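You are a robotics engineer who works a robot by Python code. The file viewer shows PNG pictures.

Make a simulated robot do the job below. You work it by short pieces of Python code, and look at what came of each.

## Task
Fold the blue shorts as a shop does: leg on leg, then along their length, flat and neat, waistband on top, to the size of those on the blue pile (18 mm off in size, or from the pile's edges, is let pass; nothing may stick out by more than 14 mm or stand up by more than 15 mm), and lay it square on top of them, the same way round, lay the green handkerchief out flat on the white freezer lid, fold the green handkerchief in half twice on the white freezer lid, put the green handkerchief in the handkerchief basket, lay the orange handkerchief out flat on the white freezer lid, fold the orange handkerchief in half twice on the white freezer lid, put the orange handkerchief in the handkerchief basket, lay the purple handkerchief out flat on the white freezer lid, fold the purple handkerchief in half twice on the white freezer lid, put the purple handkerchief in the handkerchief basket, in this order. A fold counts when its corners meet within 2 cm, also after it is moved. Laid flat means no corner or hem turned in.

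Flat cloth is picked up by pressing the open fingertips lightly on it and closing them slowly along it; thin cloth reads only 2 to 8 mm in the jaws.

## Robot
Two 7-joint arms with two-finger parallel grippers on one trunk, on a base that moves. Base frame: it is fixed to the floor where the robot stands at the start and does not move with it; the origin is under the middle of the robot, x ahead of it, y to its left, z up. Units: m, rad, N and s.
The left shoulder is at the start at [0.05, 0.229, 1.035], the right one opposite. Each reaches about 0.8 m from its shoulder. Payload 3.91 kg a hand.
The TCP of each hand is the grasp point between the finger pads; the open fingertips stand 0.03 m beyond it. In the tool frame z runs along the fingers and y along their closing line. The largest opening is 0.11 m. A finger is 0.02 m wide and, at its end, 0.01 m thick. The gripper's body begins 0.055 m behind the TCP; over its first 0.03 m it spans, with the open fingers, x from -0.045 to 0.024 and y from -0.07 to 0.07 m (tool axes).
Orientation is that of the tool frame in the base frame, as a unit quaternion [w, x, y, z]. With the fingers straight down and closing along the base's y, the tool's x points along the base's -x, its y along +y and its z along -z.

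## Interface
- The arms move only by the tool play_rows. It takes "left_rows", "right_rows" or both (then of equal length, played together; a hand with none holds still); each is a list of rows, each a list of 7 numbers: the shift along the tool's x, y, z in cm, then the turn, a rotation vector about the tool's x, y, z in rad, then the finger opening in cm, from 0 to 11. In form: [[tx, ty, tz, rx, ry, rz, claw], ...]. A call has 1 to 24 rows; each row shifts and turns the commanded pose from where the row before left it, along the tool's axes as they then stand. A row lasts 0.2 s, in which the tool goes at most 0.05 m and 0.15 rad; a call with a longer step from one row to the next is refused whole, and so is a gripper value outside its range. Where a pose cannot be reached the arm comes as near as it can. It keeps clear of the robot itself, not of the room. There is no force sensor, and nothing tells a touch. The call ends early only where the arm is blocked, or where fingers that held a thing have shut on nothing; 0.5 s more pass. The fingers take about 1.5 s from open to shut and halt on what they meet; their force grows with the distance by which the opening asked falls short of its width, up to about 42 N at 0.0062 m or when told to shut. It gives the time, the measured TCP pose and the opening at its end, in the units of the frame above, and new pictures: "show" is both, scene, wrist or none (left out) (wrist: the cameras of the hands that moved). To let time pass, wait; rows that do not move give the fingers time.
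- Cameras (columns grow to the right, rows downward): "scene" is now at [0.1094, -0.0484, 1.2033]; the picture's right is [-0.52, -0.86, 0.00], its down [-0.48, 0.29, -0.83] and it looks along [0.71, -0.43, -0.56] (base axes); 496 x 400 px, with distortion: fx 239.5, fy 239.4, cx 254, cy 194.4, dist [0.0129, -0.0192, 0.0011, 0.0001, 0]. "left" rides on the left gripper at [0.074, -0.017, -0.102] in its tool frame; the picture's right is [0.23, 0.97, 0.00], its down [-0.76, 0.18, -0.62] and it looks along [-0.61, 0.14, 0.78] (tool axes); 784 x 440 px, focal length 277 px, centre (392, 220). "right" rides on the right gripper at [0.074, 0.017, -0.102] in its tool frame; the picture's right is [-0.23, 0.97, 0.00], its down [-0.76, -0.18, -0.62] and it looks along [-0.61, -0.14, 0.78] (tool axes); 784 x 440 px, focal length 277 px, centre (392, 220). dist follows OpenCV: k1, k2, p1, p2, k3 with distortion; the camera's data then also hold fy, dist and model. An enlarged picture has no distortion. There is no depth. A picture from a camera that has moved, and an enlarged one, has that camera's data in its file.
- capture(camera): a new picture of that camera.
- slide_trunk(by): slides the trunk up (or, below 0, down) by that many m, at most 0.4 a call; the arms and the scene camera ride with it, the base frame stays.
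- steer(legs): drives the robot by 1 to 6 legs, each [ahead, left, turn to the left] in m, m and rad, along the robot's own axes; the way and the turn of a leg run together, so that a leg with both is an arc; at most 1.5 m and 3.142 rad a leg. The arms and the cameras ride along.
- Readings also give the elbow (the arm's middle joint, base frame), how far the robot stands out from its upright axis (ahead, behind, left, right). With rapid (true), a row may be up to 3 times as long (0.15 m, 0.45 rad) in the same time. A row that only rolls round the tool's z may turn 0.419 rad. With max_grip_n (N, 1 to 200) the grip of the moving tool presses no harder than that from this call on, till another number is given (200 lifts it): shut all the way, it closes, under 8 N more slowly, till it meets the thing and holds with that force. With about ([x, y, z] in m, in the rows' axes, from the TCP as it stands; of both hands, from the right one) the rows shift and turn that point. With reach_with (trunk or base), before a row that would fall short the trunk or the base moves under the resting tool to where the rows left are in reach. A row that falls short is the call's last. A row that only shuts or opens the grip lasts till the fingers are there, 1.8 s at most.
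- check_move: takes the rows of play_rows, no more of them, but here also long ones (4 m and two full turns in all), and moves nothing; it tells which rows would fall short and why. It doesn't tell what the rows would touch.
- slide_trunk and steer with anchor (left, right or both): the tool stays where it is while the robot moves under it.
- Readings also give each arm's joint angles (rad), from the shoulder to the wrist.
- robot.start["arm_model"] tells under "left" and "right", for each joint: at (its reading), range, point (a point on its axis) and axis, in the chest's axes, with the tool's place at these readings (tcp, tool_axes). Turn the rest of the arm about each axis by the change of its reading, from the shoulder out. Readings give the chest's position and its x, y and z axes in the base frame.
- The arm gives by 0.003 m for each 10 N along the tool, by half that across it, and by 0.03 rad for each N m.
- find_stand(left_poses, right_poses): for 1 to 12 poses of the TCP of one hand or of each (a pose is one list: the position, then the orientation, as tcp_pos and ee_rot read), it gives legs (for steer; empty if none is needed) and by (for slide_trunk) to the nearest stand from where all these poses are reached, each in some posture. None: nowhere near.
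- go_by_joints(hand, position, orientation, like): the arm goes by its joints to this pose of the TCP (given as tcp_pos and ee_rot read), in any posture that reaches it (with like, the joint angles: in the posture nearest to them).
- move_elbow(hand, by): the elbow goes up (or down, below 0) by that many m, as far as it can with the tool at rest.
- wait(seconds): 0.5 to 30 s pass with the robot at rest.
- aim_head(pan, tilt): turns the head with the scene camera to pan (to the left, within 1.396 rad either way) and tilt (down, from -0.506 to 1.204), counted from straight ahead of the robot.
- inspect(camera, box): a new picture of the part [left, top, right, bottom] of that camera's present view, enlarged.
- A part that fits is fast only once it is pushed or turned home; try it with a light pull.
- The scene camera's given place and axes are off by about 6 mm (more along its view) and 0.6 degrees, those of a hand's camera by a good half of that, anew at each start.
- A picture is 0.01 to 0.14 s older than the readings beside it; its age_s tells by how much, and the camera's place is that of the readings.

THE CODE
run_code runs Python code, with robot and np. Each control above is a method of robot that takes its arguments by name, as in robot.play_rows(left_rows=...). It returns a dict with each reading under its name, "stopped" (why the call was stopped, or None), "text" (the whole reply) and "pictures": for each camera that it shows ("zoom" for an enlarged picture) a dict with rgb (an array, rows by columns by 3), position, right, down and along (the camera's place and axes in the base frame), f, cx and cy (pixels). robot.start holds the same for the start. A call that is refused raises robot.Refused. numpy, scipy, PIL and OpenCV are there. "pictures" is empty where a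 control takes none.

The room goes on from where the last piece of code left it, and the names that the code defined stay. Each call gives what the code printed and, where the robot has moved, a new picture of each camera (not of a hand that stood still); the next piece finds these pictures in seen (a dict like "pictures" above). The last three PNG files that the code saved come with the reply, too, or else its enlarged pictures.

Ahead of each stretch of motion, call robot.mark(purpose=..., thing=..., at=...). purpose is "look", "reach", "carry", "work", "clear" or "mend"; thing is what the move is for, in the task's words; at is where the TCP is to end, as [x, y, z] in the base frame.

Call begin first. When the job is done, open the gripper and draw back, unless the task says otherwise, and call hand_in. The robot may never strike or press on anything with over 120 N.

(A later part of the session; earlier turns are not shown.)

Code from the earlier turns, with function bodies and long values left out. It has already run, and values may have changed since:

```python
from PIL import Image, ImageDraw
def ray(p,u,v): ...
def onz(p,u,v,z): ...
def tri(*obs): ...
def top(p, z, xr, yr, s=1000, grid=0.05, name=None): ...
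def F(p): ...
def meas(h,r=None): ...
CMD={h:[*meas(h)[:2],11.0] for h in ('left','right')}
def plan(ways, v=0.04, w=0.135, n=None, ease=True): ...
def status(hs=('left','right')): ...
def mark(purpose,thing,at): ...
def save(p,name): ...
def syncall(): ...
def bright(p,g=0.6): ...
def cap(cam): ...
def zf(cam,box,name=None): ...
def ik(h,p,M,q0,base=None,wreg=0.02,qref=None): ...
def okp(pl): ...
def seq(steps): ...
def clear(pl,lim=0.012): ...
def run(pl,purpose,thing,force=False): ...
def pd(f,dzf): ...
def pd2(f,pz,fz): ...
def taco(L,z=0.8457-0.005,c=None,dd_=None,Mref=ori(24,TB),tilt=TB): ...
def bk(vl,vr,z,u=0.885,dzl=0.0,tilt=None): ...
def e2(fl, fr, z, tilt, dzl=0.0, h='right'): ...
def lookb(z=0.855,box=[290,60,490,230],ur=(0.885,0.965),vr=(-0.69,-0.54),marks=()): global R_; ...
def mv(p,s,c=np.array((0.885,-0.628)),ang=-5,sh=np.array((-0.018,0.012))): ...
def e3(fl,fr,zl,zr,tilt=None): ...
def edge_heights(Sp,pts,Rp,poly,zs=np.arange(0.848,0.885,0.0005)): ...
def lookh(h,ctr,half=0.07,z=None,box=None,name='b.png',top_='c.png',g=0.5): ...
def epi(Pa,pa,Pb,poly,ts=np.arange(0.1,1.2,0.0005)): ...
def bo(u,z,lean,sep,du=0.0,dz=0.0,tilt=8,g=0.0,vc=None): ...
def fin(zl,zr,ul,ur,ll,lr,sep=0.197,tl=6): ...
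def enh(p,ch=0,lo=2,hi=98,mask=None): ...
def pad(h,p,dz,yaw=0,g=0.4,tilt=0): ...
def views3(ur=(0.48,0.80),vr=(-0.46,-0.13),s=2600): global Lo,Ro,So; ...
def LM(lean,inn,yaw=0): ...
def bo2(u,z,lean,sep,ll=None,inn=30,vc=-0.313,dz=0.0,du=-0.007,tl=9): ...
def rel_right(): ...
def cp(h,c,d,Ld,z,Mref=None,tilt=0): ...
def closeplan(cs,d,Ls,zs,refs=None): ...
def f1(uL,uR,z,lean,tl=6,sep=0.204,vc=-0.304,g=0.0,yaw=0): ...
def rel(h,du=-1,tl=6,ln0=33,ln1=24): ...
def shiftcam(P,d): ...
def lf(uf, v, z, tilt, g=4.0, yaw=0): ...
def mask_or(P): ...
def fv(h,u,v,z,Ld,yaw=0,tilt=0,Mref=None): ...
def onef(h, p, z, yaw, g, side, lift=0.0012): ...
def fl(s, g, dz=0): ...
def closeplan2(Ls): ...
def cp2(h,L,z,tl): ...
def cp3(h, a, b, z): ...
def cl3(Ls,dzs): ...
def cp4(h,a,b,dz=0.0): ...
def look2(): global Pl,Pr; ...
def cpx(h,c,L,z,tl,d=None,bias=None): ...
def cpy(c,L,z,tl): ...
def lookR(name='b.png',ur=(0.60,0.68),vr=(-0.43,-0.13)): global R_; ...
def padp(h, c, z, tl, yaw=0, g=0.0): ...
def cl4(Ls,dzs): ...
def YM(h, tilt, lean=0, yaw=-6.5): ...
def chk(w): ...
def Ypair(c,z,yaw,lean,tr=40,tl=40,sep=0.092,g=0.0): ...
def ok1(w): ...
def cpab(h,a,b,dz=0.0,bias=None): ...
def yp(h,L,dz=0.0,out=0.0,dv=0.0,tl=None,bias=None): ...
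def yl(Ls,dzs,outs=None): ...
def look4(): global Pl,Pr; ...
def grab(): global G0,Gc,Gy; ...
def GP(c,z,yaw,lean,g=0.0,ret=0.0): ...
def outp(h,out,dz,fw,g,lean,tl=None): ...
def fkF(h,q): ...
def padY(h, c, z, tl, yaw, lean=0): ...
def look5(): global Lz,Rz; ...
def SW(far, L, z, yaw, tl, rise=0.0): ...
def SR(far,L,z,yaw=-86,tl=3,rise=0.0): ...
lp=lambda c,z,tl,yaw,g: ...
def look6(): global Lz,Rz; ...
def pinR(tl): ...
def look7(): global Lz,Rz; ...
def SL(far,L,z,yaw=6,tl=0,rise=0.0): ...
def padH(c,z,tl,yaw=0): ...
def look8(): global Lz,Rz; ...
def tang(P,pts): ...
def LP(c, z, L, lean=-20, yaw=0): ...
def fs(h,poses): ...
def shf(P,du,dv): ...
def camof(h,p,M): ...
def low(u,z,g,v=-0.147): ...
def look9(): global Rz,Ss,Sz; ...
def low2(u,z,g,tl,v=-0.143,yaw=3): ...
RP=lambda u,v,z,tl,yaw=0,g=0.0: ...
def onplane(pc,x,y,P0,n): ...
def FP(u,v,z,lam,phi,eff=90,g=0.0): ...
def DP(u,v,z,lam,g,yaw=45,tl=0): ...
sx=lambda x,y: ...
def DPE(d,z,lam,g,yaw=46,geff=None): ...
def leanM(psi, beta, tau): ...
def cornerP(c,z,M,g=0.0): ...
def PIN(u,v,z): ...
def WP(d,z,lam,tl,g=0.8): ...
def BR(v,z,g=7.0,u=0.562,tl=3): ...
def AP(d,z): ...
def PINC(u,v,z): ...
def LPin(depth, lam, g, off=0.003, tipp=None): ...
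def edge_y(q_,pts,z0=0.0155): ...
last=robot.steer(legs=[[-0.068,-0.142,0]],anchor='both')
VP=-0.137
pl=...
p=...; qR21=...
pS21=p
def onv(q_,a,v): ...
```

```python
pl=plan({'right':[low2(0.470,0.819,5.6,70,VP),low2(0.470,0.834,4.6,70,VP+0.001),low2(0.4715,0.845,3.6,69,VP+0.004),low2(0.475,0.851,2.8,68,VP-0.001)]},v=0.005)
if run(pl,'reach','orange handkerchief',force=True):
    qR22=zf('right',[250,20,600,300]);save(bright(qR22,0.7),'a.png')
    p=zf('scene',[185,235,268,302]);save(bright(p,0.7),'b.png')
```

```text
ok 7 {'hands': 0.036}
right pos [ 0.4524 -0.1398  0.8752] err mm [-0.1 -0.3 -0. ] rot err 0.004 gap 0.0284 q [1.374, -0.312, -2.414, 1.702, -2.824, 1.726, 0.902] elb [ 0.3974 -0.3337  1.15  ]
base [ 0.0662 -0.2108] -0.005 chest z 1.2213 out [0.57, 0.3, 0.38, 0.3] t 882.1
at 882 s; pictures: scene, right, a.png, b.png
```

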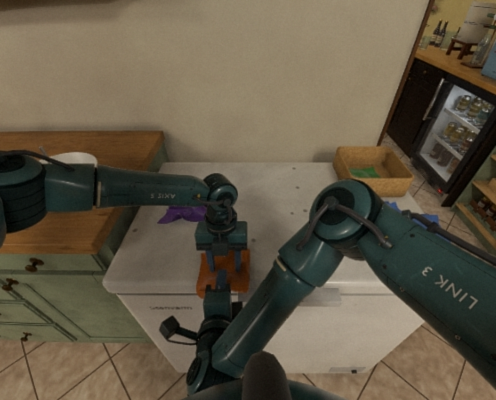

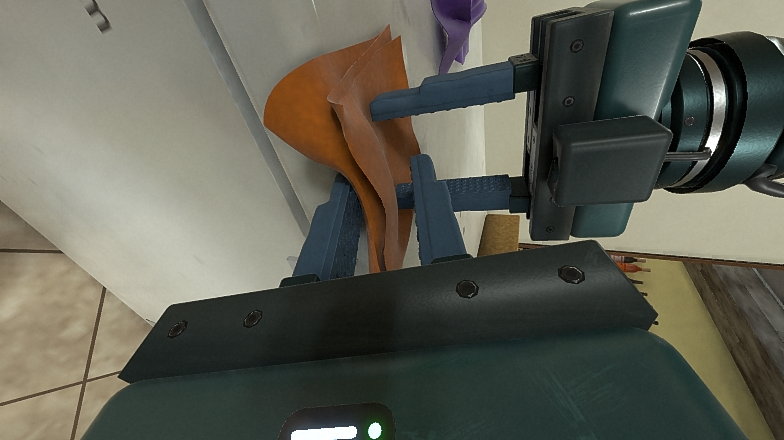

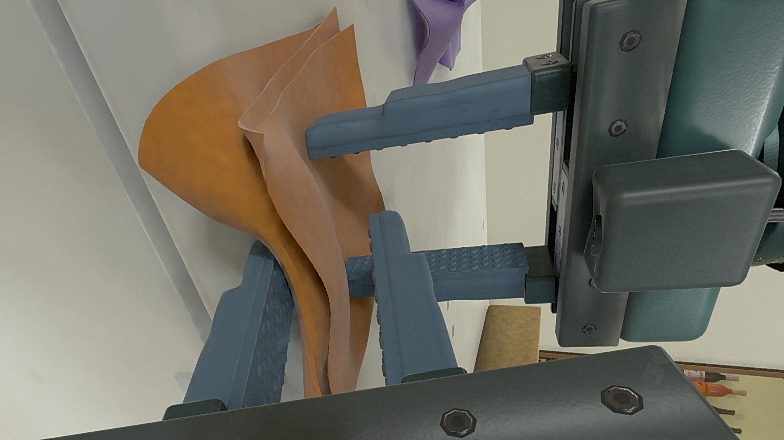

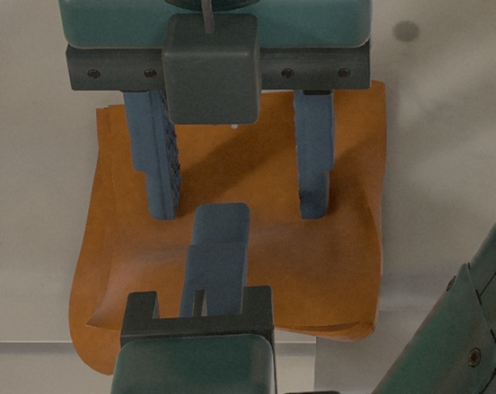

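```python
pl={'right':[low2(0.4755,0.851,g_,68,VP-0.001) for g_ in (2.2,1.6,1.0,0.5)]}
w=low2(0.4755,0.851,0.3,68,VP-0.001);pl['right']+= [(w[0],w[1],0.0)]*2
if run(pl,'reach','orange handkerchief',force=True):
    print(last['right_finger_gap'])
    qR23=zf('right',[250,20,600,300]);save(bright(qR23,0.7),'a.png')
    p=zf('scene',[185,235,268,302]);save(bright(p,0.7),'b.png')
```

```text
ok 6 {'hands': 0.043}
right pos [ 0.4484 -0.1395  0.8639] err mm [ 0.1 -0.   0.3] rot err 0.006 gap 0.0029 q [1.34, -0.325, -2.436, 1.672, -2.838, 1.726, 0.913] elb [ 0.3939 -0.3305  1.1399]
base [ 0.0662 -0.2108] -0.005 chest z 1.2214 out [0.57, 0.3, 0.38, 0.3] t 883.5
0.0029
at 884 s; pictures: scene, right, a.png, b.png
```

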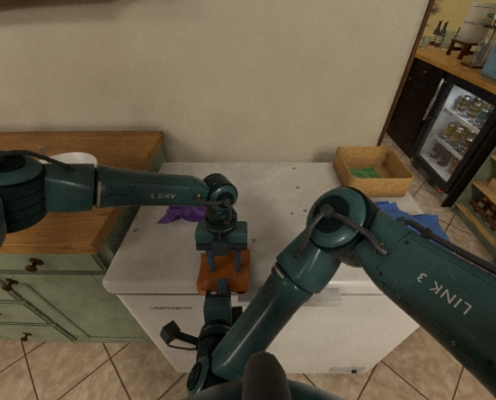

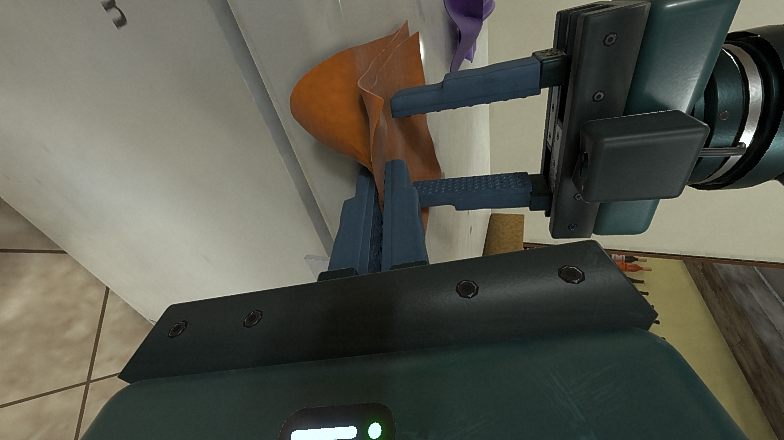

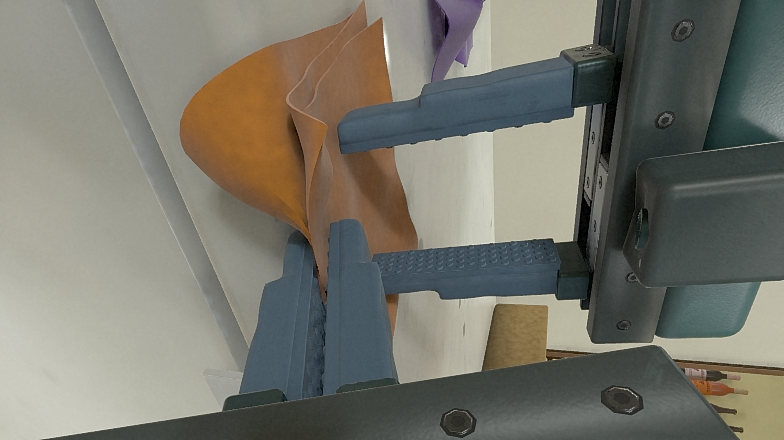

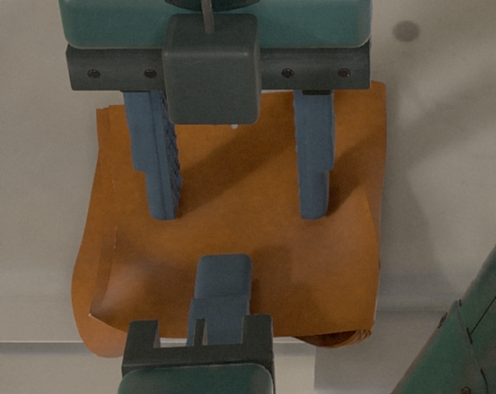

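```python
pl=seq([({'left':[LP((0.523,-0.142),0.875,0.06,-10)]},dict(v=0.012)),
        ({'left':[LP((0.545,-0.09),0.93,0.055,-5),LP((0.575,0.02),0.99,0.05,3),LP((0.59,0.08),1.02,0.045,8),LP((0.59,0.09),1.02,0.045,8)],
          'right':[RP(0.478,VP-0.001,0.862,66,2),RP(0.492,VP-0.003,0.90,55,1),RP(0.525,-0.15,0.95,42),RP(0.55,-0.19,1.0,32)]},dict(v=0.026,w=0.10))])
if run(pl,'carry','orange handkerchief'):
    qR24=zf('right',[215,0,500,260]);save(bright(qR24,0.7),'a.png')
```

```text
ok 16 {'hands': 0.045}
right pos [ 0.5337 -0.1896  1.0255] err mm [-0.4  0.4  0.1] rot err 0.004 gap 0.0029 q [1.759, 0.176, -1.874, 1.817, -2.026, 1.321, 0.178] elb [ 0.4187 -0.4774  1.2741]
left pos [0.5948 0.0907 1.0505] err mm [ 0.   0.7 -0.5] rot err 0.005 gap 0.036 q [1.845, 0.916, -1.909, 1.578, -1.485, 1.34, 0.639] elb [0.3158 0.2513 1.2709]
base [ 0.0662 -0.2108] -0.005 chest z 1.2224 out [0.61, 0.3, 0.53, 0.32] t 887.2
at 887 s; pictures: scene, right, left, a.png
```

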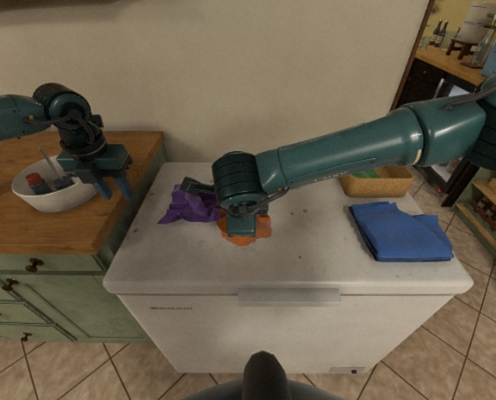

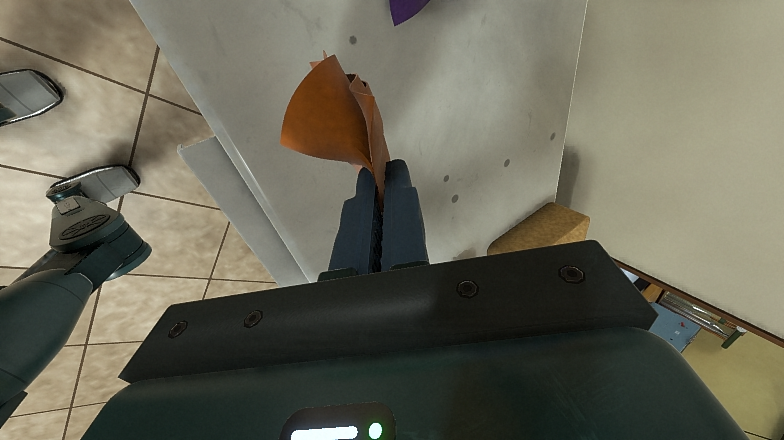

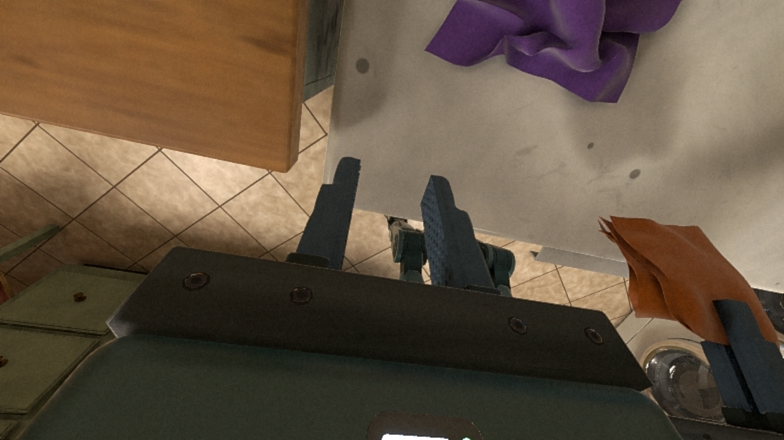

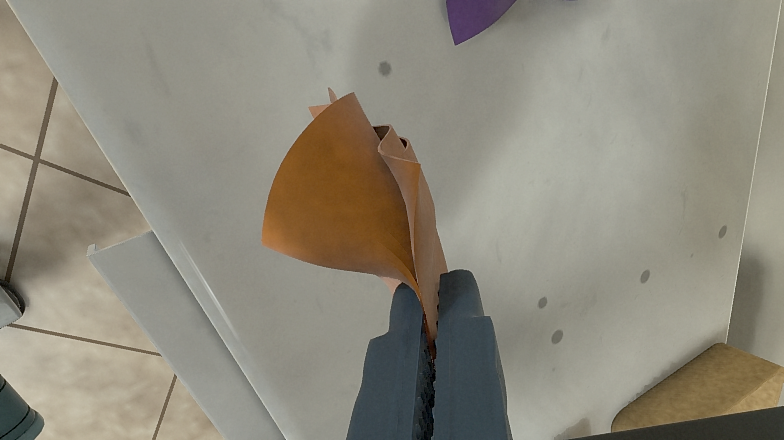

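```python
qL24=zf('left',[575,195,784,360]);save(bright(qL24,0.7),'a.png')
qL24b=zf('left',[585,200,665,245]);save(bright(qL24b,0.7),'b.png')
```

```text
at 888 s; pictures: a.png, b.png
```

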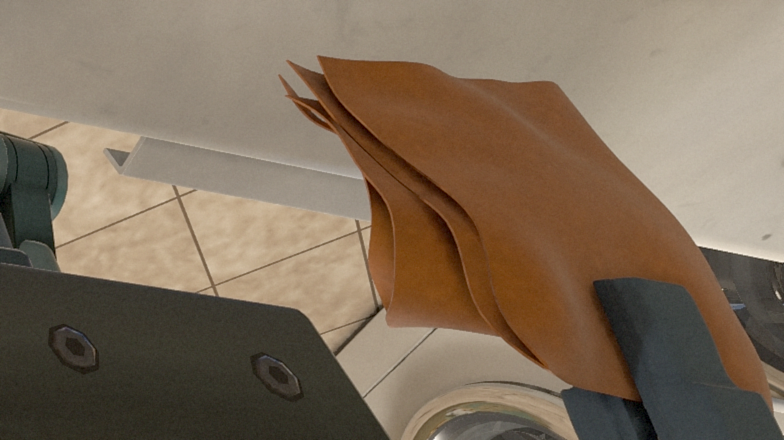

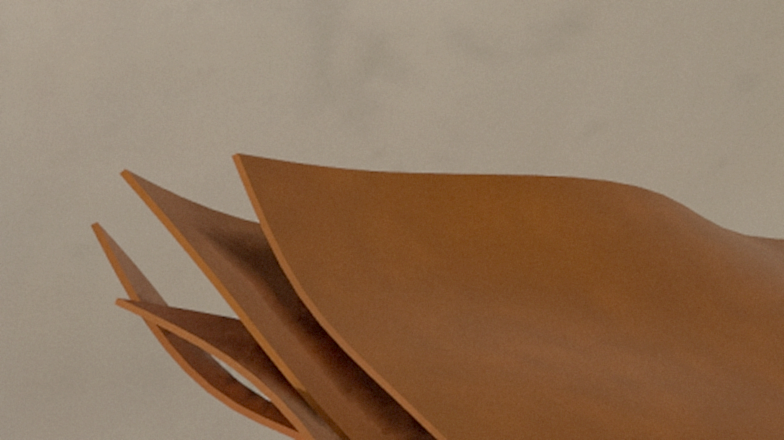

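```python
mark('carry','orange handkerchief',RP(0.87,-0.60,1.04,42)[0])
last=robot.steer(legs=[[0.108,-0.042,0]]);print(last['stopped']);syncall();status()
pl=plan({'right':[RP(0.76,-0.42,1.05,33),RP(0.865,-0.595,1.045,42)]},v=0.035)
if run(pl,'carry','orange handkerchief'):
    R25=cap('right')
    qR25=zf('right',[230,0,600,260]);save(bright(qR25,0.7),'a.png')
    pS25=zf('scene',[330,140,430,220]);Image.fromarray(bright(pS25,0.7)['rgb']).resize((992,794),Image.LANCZOS).save('b.png')
```

```text
None
left pos [0.7024 0.0483 1.0505] err mm [0. 0. 0.] rot err 0.0 gap 0.036 q [1.845, 0.916, -1.909, 1.578, -1.485, 1.34, 0.639] elb [0.4232 0.2081 1.271 ]
right pos [ 0.6414 -0.2325  1.0254] err mm [0. 0. 0.] rot err 0.0 gap 0.0029 q [1.759, 0.175, -1.874, 1.817, -2.028, 1.323, 0.18] elb [ 0.5258 -0.5198  1.2741]
base [ 0.1738 -0.2543] -0.001 chest z 1.2224 out [0.61, 0.3, 0.53, 0.32] t 889.7
ok 13 {'hands': 0.131}
right pos [ 0.8448 -0.5942  1.0686] err mm [-0.1  0.8  1.3] rot err 0.003 gap 0.0029 q [1.737, 0.838, -1.885, 1.311, -1.829, 0.778, -0.934] elb [ 0.4402 -0.7022  1.2529]
base [ 0.1742 -0.2546] -0.001 chest z 1.2226 out [0.7, 0.3, 0.53, 0.51] t 893.7
at 895 s; pictures: scene, right, left, a.png, b.png
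```

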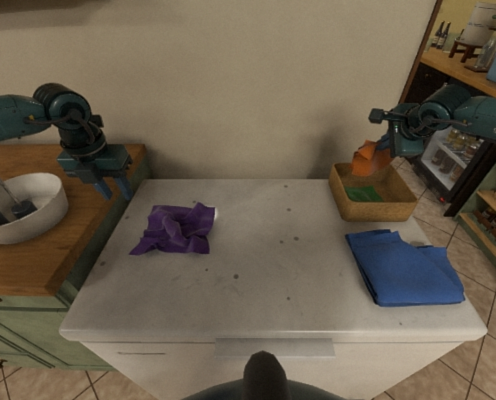

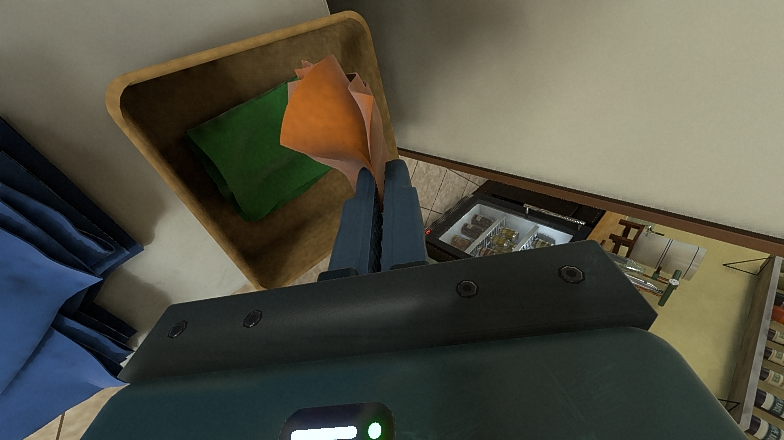

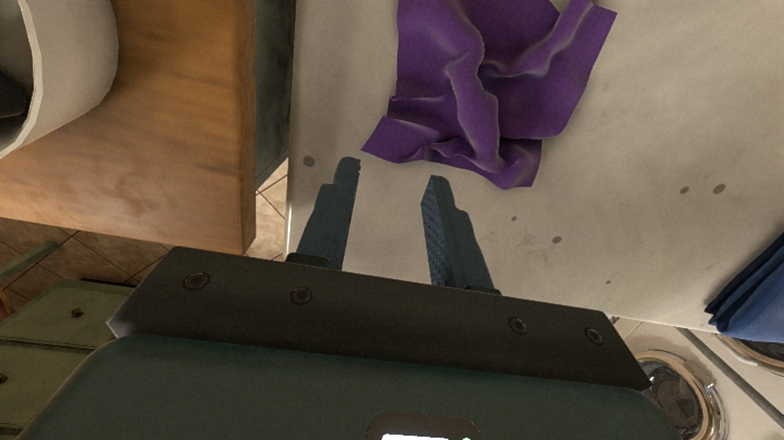

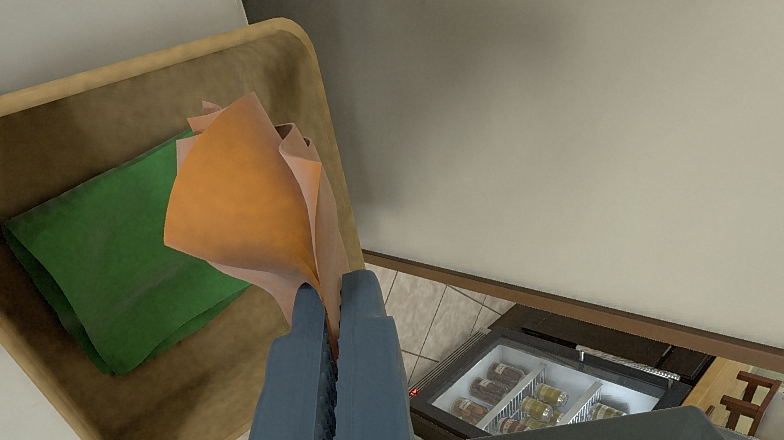

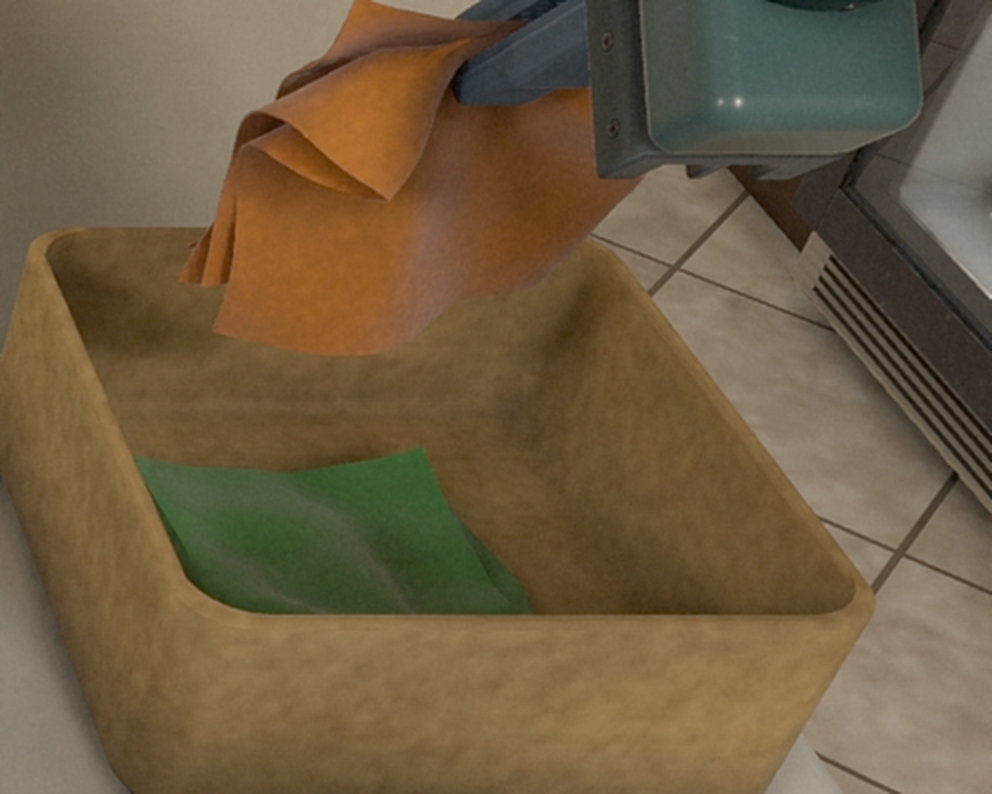

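```python
kx=pS25['rgb'].shape[1]/992;ky=pS25['rgb'].shape[0]/794
for nm,a in [('c1',(213,333)),('cx',(180,280)),('cy',(205,287)),('cz',(222,285)),('flap',(390,197)),('topend',(357,0)),('bend',(245,145))]:
    best=[]
    for b in [(177,140),(188,118),(202,100),(165,243),(253,92),(321,163),(293,124)]:
        X,e=tri((pS25,a[0]*kx,a[1]*ky),(qR25,*b));best.append((e[0],b,np.round(X,4)))
    print(nm,sorted(best,key=lambda t:t[0])[:2])
print(meas('right')[0]+0.03*meas('right')[1][:,2])
for a in [(422,448),(137,458),(528,610)]: print('green',onz(pS25,a[0]*kx,a[1]*ky,0.857),onz(pS25,a[0]*kx,a[1]*ky,0.868))
for a in [(3,225),(115,375),(190,133),(250,285)]: print('greenR',onz(qR25,*a,0.855))
for u_ in (0.87,0.88,0.89):
  print([ (a,np.round(onplane(pS25,a[0]*kx,a[1]*ky,np.array([u_,0,0]),np.array([1,0,0]))[1:],3)) for a in [(340,355),(410,340),(460,303),(590,235)]])
```

```text
c1 [(0.0009, (177, 140), array([ 0.8704, -0.5484,  0.9545])), (0.0043, (321, 163), array([ 0.9964, -0.6087,  0.8637]))]
cx [(0.0013, (202, 100), array([ 0.8806, -0.5378,  0.9671])), (0.0023, (188, 118), array([ 0.8734, -0.5383,  0.9704]))]
cy [(0.0003, (321, 163), array([ 0.9767, -0.5957,  0.8958])), (0.0013, (188, 118), array([ 0.871 , -0.5413,  0.9713]))]
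cz [(0.0006, (177, 140), array([ 0.8626, -0.5441,  0.9769])), (0.0021, (321, 163), array([ 0.9712, -0.596 ,  0.9017]))]
flap [(0.0022, (165, 243), array([ 0.8266, -0.5603,  1.0312])), (0.0147, (177, 140), array([ 0.8322, -0.5491,  1.0339]))]
topend [(0.001, (177, 140), array([ 0.817 , -0.5298,  1.0948])), (0.0019, (321, 163), array([ 0.848 , -0.5451,  1.0784]))]
bend [(0.0002, (202, 100), array([ 0.8515, -0.5314,  1.0318])), (0.0012, (293, 124), array([ 0.89  , -0.5493,  1.0084]))]
[ 0.8649 -0.5942  1.0463]
green [ 0.9345 -0.6691  0.857 ] [ 0.921  -0.6604  0.868 ]
green [ 0.9296 -0.5672  0.857 ] [ 0.9162 -0.5606  0.868 ]
green [ 0.8514 -0.6722  0.857 ] [ 0.8396 -0.6634  0.868 ]
greenR [ 0.8046 -0.5681  0.855 ]
greenR [ 0.8071 -0.6705  0.855 ]
greenR [ 0.918  -0.5598  0.855 ]
greenR [ 0.9166 -0.6631  0.855 ]
[((340, 355), array([-0.59 ,  0.946])), ((410, 340), array([-0.61 ,  0.952])), ((460, 303), array([-0.621,  0.965])), ((590, 235), array([-0.651,  0.989]))]
[((340, 355), array([-0.596,  0.938])), ((410, 340), array([-0.616,  0.944])), ((460, 303), array([-0.627,  0.958])), ((590, 235), array([-0.658,  0.983]))]
[((340, 355), array([-0.602,  0.931])), ((410, 340), array([-0.622,  0.937])), ((460, 303), array([-0.633,  0.951])), ((590, 235), array([-0.665,  0.976]))]
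at 895 s; pictures: none, as the robot has not moved
```

```python
TB=[RP(0.905,-0.597,0.978,56),RP(0.905,-0.597,0.962,56),RP(0.882,-0.603,0.950,52),RP(0.862,-0.612,0.928,44),RP(0.846,-0.621,0.902,35),RP(0.838,-0.629,0.882,28)]
pl=plan({'right':[RP(0.895,-0.597,1.02,52)]+TB},v=0.012,w=0.08)
print(okp(pl),clear(pl))
qq=np.array(last['right_joint angles'])
for dz in (0,-0.08):
  for w in TB+[RP(0.92,-0.597,0.962,56)]:
    q_,e1,e2_,el=ik('right',w[0],w[1],qq,base=(0.1773,-0.254,0,1.2226+dz));print(dz,round(e1*1000,1),np.round(q_,2),np.round(el,3))
```

```text
ok {'hands': 0.469, 'right-bk_near': 0.005}
0 0.0 [ 1.43  0.81 -1.74  1.22 -2.38  0.48 -0.58] [ 0.452 -0.695  1.187]
0 0.0 [ 1.38  0.8  -1.72  1.2  -2.42  0.46 -0.56] [ 0.453 -0.692  1.177]
0 0.0 [ 1.42  0.85 -1.79  1.27 -2.34  0.49 -0.59] [ 0.444 -0.703  1.186]
0 0.0 [ 1.5   0.85 -1.91  1.26 -2.07  0.52 -0.76] [ 0.446 -0.702  1.2  ]
0 0.0 [ 1.5   0.81 -1.94  1.17 -1.79  0.61 -1.  ] [ 0.453 -0.695  1.199]
0 0.0 [ 1.45  0.77 -1.89  1.05 -1.64  0.72 -1.18] [ 0.461 -0.684  1.188]
0 0.0 [ 1.4   0.75 -1.75  1.1  -2.34  0.43 -0.62] [ 0.464 -0.679  1.178]
-0.08 0.0 [ 1.64  0.85 -1.83  1.3  -2.17  0.57 -0.7 ] [ 0.446 -0.703  1.153]
-0.08 0.0 [ 1.6   0.85 -1.82  1.29 -2.21  0.55 -0.67] [ 0.447 -0.702  1.145]
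-0.08 0.0 [ 1.63  0.89 -1.86  1.36 -2.14  0.6  -0.71] [ 0.436 -0.713  1.15 ]
-0.08 0.0 [ 1.67  0.9  -1.91  1.35 -1.93  0.66 -0.87] [ 0.435 -0.714  1.156]
-0.08 0.0 [ 1.65  0.87 -1.91  1.27 -1.74  0.77 -1.04] [ 0.441 -0.708  1.153]
-0.08 0.0 [ 1.61  0.83 -1.88  1.16 -1.62  0.87 -1.17] [ 0.451 -0.699  1.145]
-0.08 0.0 [ 1.61  0.79 -1.83  1.2  -2.14  0.52 -0.73] [ 0.458 -0.69   1.146]
at 895 s; pictures: scene
```

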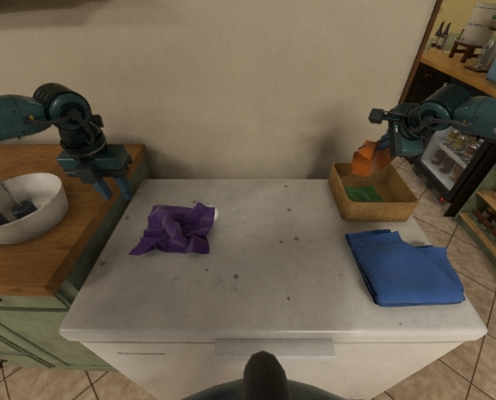

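```python
pl=plan({'right':[RP(0.895,-0.598,1.025,50),RP(0.908,-0.599,0.98,54)]},v=0.014,w=0.08)
if run(pl,'carry','orange handkerchief'):
    qR26=zf('right',[230,0,520,260]);save(bright(qR26,0.6),'a.png')
    pS26=zf('scene',[335,150,418,217]);Image.fromarray(bright(pS26,0.6)['rgb']).resize((992,794),Image.LANCZOS).save('b.png')
```

```text
ok 6 {'hands': 0.47}
right pos [ 0.8837 -0.5985  0.9985] err mm [-0.1  0.5  0.9] rot err 0.006 gap 0.0029 q [1.536, 0.761, -1.904, 1.155, -2.201, 0.436, -0.639] elb [ 0.4583 -0.6842  1.2069]
base [ 0.1742 -0.2546] -0.001 chest z 1.2218 out [0.74, 0.3, 0.53, 0.5] t 896.5
at 897 s; pictures: scene, right, a.png, b.png
```

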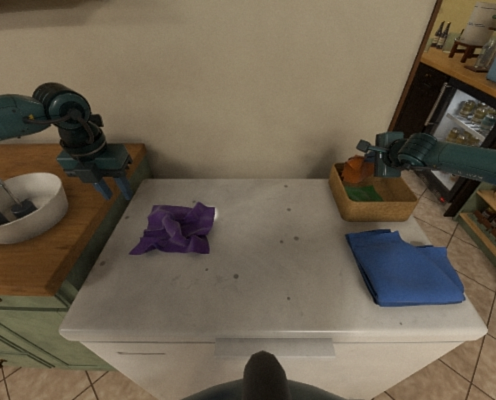

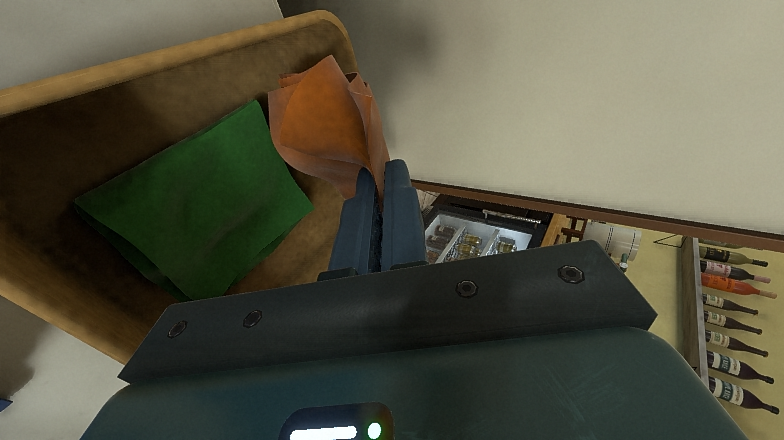

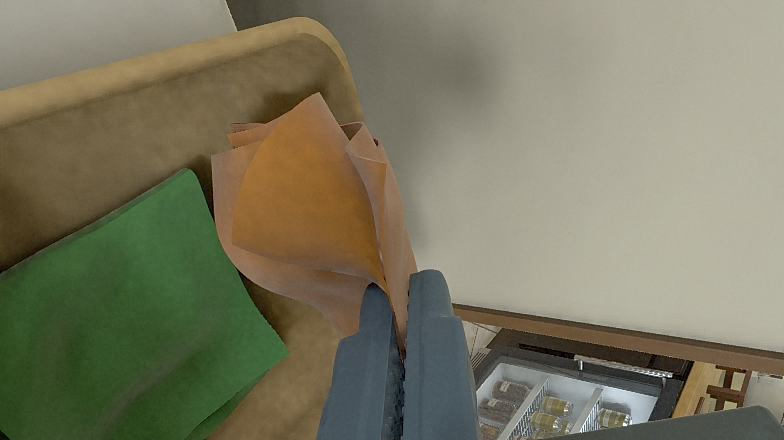

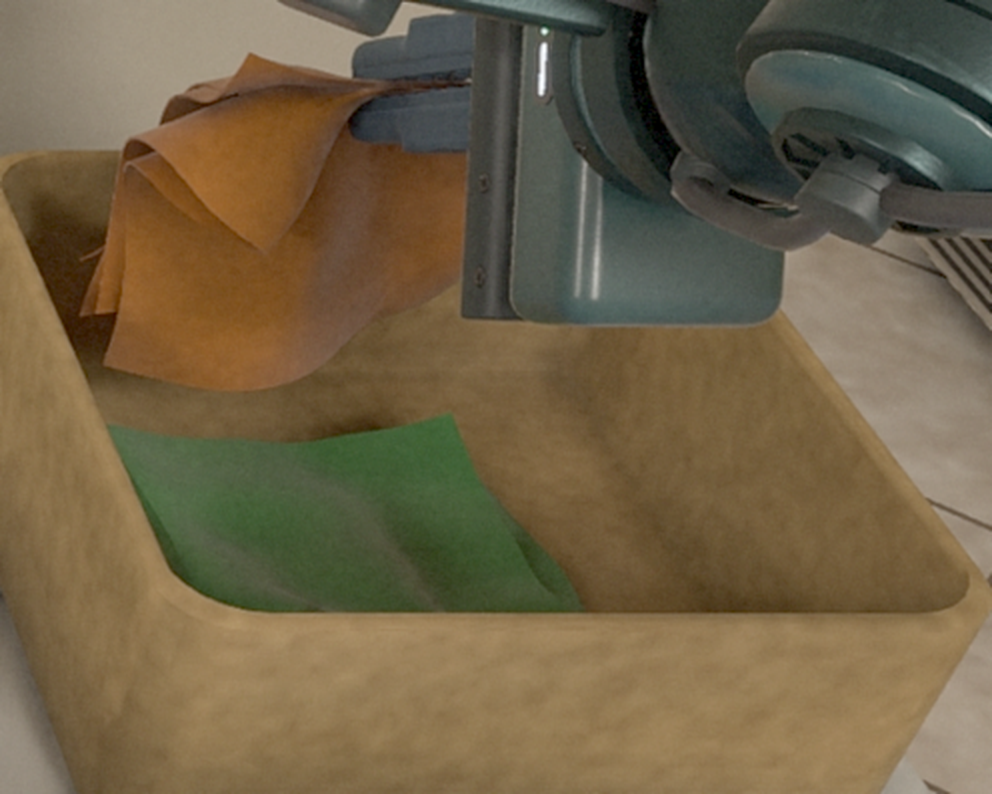

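```python
kx=pS26['rgb'].shape[1]/992;ky=pS26['rgb'].shape[0]/794
def T2(a,b): 
    X,e=tri((pS26,a[0]*kx,a[1]*ky),(qR26,*b));return np.round(X,4),e[0]
for nm,a,b in [('c1',(104,364),(211,156)),('c2',(108,312),(226,135)),('c3',(81,314),(231,124)),('FL',(80,258),(231,124)),('flap',(265,250),(233,243)),('gtip',(452,413),(290,354)),('gFL',(105,425),(190,168))]: print(nm,T2(a,b))
edgeR=[(213,190),(218,235),(232,265),(255,285),(285,298),(315,308),(335,325),(345,345)]
for a in [(160,383),(230,392),(290,380),(335,352),(380,316),(430,302),(460,288)]:
    best=[]
    for i in range(len(edgeR)-1):
        for s in np.linspace(0,1,6):
            b=np.array(edgeR[i])*(1-s)+np.array(edgeR[i+1])*s;X,e=T2(a,b);best.append((e,X,np.round(b)))
    print(a,sorted(best,key=lambda t:t[0])[0])
```

```text
c1 (array([ 0.9169, -0.5528,  0.8903]), 0.0008)
c2 (array([ 0.9125, -0.5464,  0.9125]), 0.0018)
c3 (array([ 0.9217, -0.5442,  0.9044]), 0.0011)
FL (array([ 0.9089, -0.5381,  0.9298]), 0.0034)
flap (array([ 0.8727, -0.5631,  0.9608]), 0.0014)
gtip (array([ 0.9215, -0.6593,  0.8675]), 0.0017)
gFL (array([ 0.9172, -0.5577,  0.8685]), 0.0017)
(160, 383) (0.0007, array([ 0.9109, -0.5691,  0.8874]), array([215., 208.]))
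(230, 392) (0.0004, array([ 0.9055, -0.5864,  0.8886]), array([226., 253.]))
(290, 380) (0.0002, array([ 0.9103, -0.6045,  0.8891]), array([255., 285.]))
(335, 352) (0.0004, array([ 0.929 , -0.6252,  0.8844]), array([297., 302.]))
(380, 316) (0.0004, array([ 0.9373, -0.6392,  0.8909]), array([327., 318.]))
(430, 302) (0.0003, array([ 0.9384, -0.6519,  0.8948]), array([341., 337.]))
(460, 288) (0.0022, array([ 0.9343, -0.6546,  0.9019]), array([345., 345.]))
at 897 s; pictures: none, as the robot has not moved
```

```python
pl=plan({'right':[RP(0.921,-0.600,0.968,54),RP(0.919,-0.601,0.953,54),RP(0.896,-0.605,0.947,52,1),RP(0.871,-0.612,0.934,45,3)]},v=0.008,w=0.06)
if run(pl,'carry','orange handkerchief'):
    qR27=zf('right',[230,0,520,260]);save(bright(qR27,0.6),'a.png')
    pS27=zf('scene',[335,150,418,217]);Image.fromarray(bright(pS27,0.6)['rgb']).resize((992,794),Image.LANCZOS).save('b.png')
```

```text
ok 11 {'hands': 0.477}
right pos [ 0.8495 -0.6117  0.9561] err mm [-0.3  1.4  0.9] rot err 0.003 gap 0.0029 q [1.548, 0.805, -1.998, 1.189, -1.916, 0.44, -0.895] elb [ 0.4491 -0.6948  1.2079]
base [ 0.1742 -0.2546] -0.001 chest z 1.2216 out [0.71, 0.3, 0.53, 0.51] t 899.2
at 899 s; pictures: scene, right, a.png, b.png
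```

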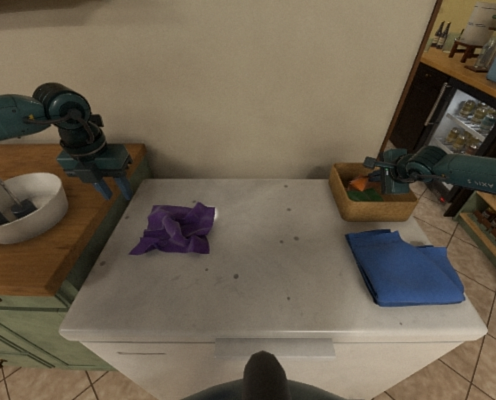

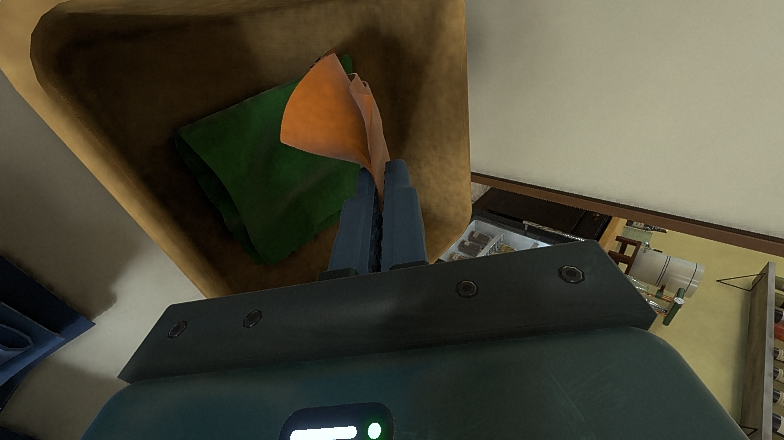

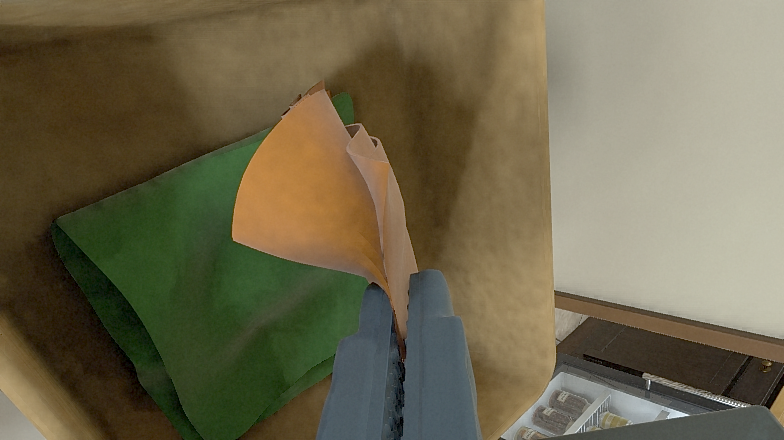

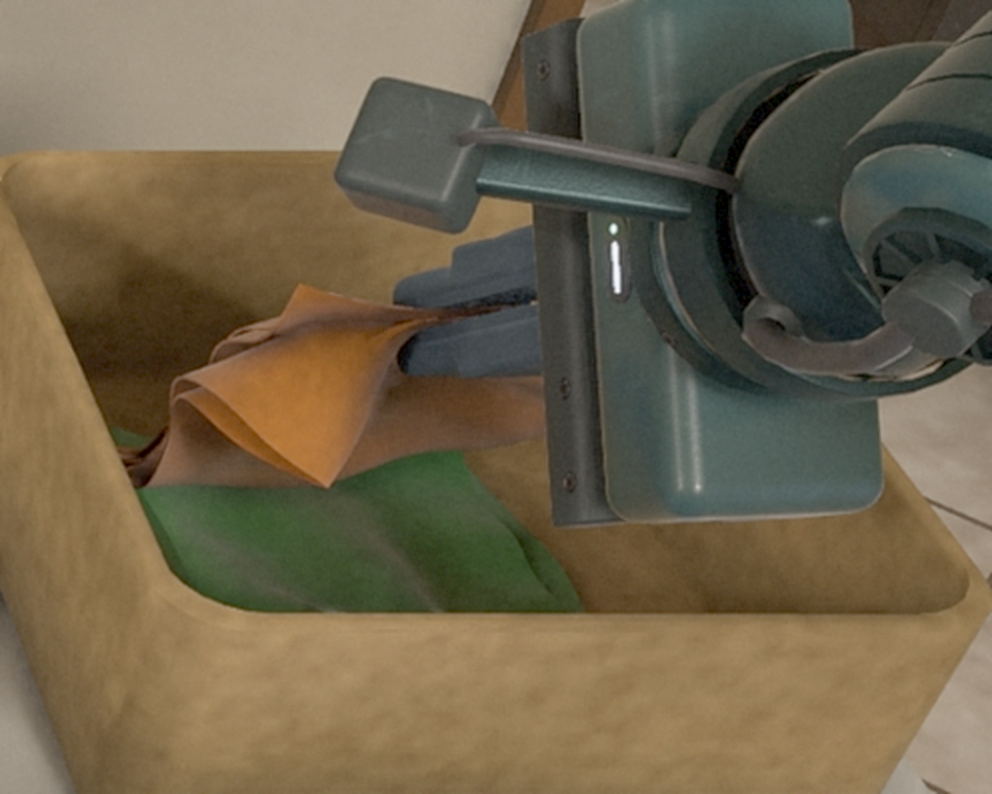

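```python
qa=zf('right',[285,35,385,91]);save(bright(qa,0.5),'a.png')
pb=zf('scene',[338,178,383,200]);Image.fromarray(bright(pb,0.5)['rgb']).resize((992,int(992*pb['rgb'].shape[0]/pb['rgb'].shape[1])),Image.LANCZOS).save('b.png')
for a in [(135,487),(250,487),(330,480),(420,455),(500,445),(540,437),(462,452),(125,450)]:
    print(a,[np.round(onz(pS27,a[0]*kx,a[1]*ky,z)[:2],3) for z in (0.853,0.86,0.868)])
for a in [(323,80),(283,115),(345,92)]: print('R',a,[np.round(onz(qR27,*a,z)[:2],3) for z in (0.86,0.868,0.876)])
```

```text
(135, 487) [array([ 0.907, -0.569]), array([ 0.899, -0.565]), array([ 0.89, -0.56])]
(250, 487) [array([ 0.907, -0.602]), array([ 0.899, -0.597]), array([ 0.89 , -0.592])]
(330, 480) [array([ 0.91 , -0.626]), array([ 0.902, -0.621]), array([ 0.892, -0.616])]
(420, 455) [array([ 0.921, -0.656]), array([ 0.913, -0.651]), array([ 0.903, -0.645])]
(500, 445) [array([ 0.925, -0.681]), array([ 0.917, -0.676]), array([ 0.907, -0.669])]
(540, 437) [array([ 0.929, -0.695]), array([ 0.921, -0.689]), array([ 0.911, -0.682])]
(462, 452) [array([ 0.922, -0.669]), array([ 0.914, -0.664]), array([ 0.904, -0.657])]
(125, 450) [array([ 0.924, -0.571]), array([ 0.915, -0.567]), array([ 0.906, -0.562])]
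R (323, 80) [array([ 0.912, -0.551]), array([ 0.907, -0.55 ]), array([ 0.901, -0.55 ])]
R (283, 115) [array([ 0.89 , -0.558]), array([ 0.886, -0.557]), array([ 0.881, -0.556])]
R (345, 92) [array([ 0.921, -0.557]), array([ 0.915, -0.556]), array([ 0.91 , -0.555])]
at 899 s; pictures: a.png, b.png
```

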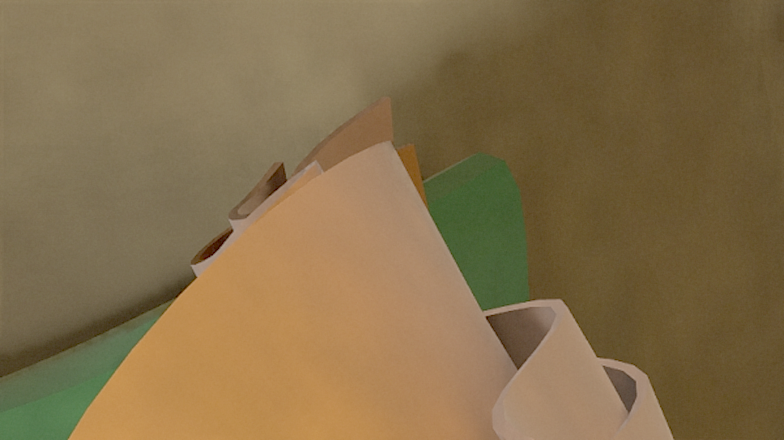

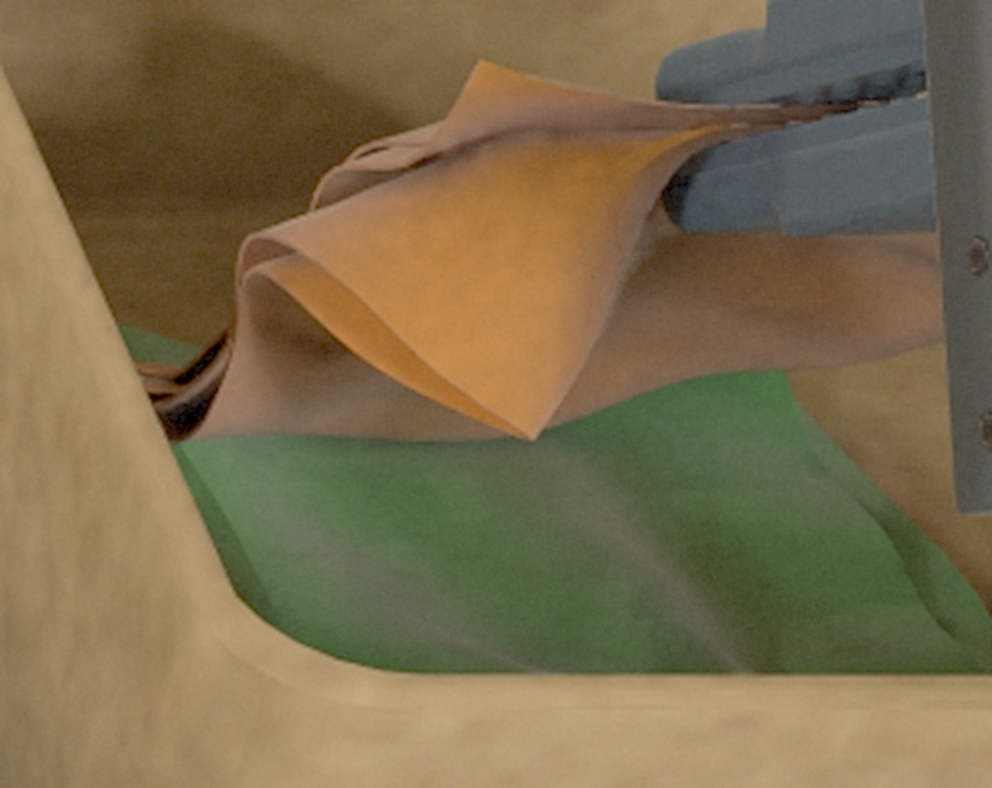

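```python
pl=plan({'right':[RP(0.848,-0.620,0.912,36,6),RP(0.832,-0.626,0.888,25,7)]},v=0.008,w=0.06)
if run(pl,'carry','orange handkerchief'):
    qR28=zf('right',[210,0,560,280]);save(bright(qR28,0.55),'a.png')
    pS28=zf('scene',[335,150,418,217]);Image.fromarray(bright(pS28,0.6)['rgb']).resize((992,794),Image.LANCZOS).save('b.png')
```

```text
ok 7 {'hands': 0.496, 'right-bk_near': 0.006}
right pos [ 0.8193 -0.6266  0.9162] err mm [-0.1  0.9  1. ] rot err 0.004 gap 0.0029 q [1.496, 0.737, -1.943, 0.993, -1.449, 0.759, -1.428] elb [ 0.4626 -0.6784  1.1969]
base [ 0.1742 -0.2546] -0.001 chest z 1.2219 out [0.68, 0.3, 0.53, 0.49] t 901.3
at 901 s; pictures: scene, right, a.png, b.png
```

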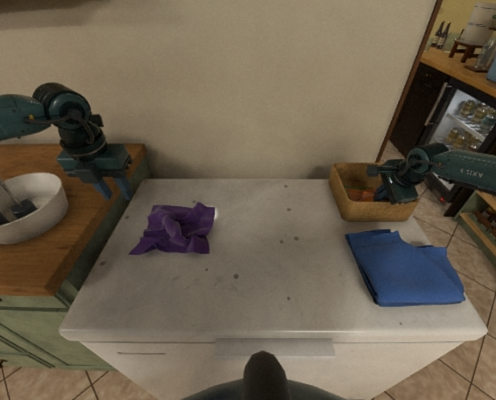

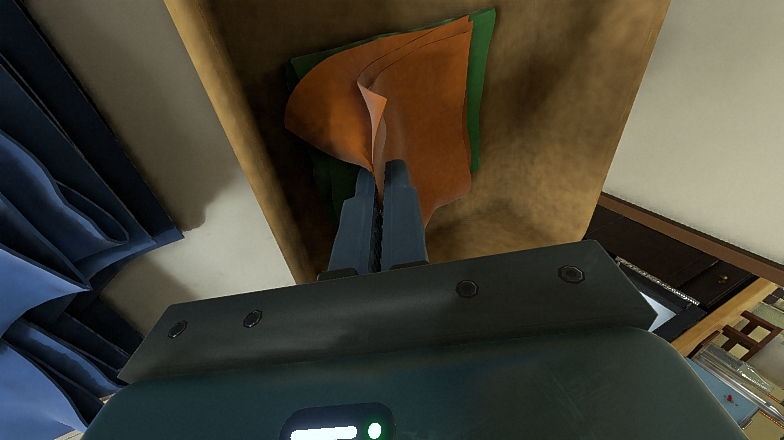

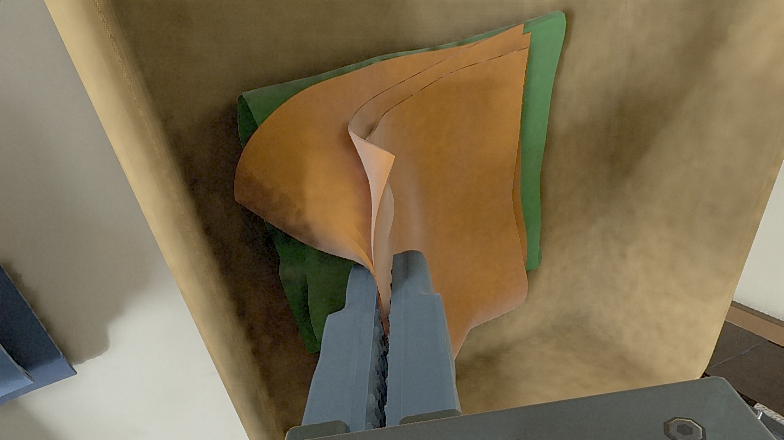

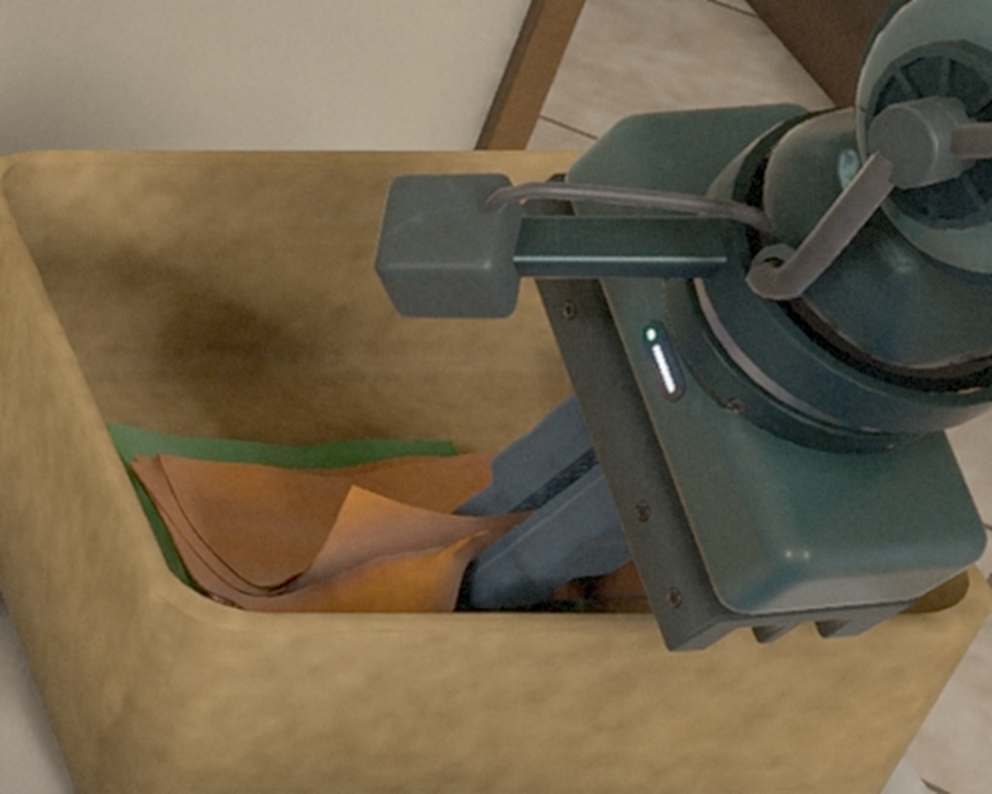

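```python
w0=tuple(CMD['right']);Mw=w0[1]
pl=seq([({'right':[(w0[0]+Mw[:,1]*0.0045,Mw,1.2)]},dict(raw=True)),
        ({'right':[(w0[0]+Mw[:,1]*0.0045-Mw[:,2]*0.03,Mw,1.3),RP(0.815,-0.63,0.965,24,5,2.0)]},dict(v=0.011))])
if run(pl,'clear','orange handkerchief'):
    qR29=zf('right',[230,0,560,240]);save(bright(qR29,0.55),'a.png')
    pS29=zf('scene',[335,150,418,217]);Image.fromarray(bright(pS29,0.6)['rgb']).resize((992,794),Image.LANCZOS).save('b.png')
```

```text
ok 9 {'hands': 0.508, 'right-bk_near': 0.005}
right pos [ 0.8026 -0.6301  0.9933] err mm [-0.2  1.   0.9] rot err 0.006 gap 0.0209 q [1.689, 0.84, -1.981, 1.185, -1.485, 0.895, -1.304] elb [ 0.4414 -0.7027  1.241 ]
base [ 0.1742 -0.2546] -0.001 chest z 1.2231 out [0.66, 0.3, 0.53, 0.52] t 903.7
at 904 s; pictures: scene, right, a.png, b.png
```

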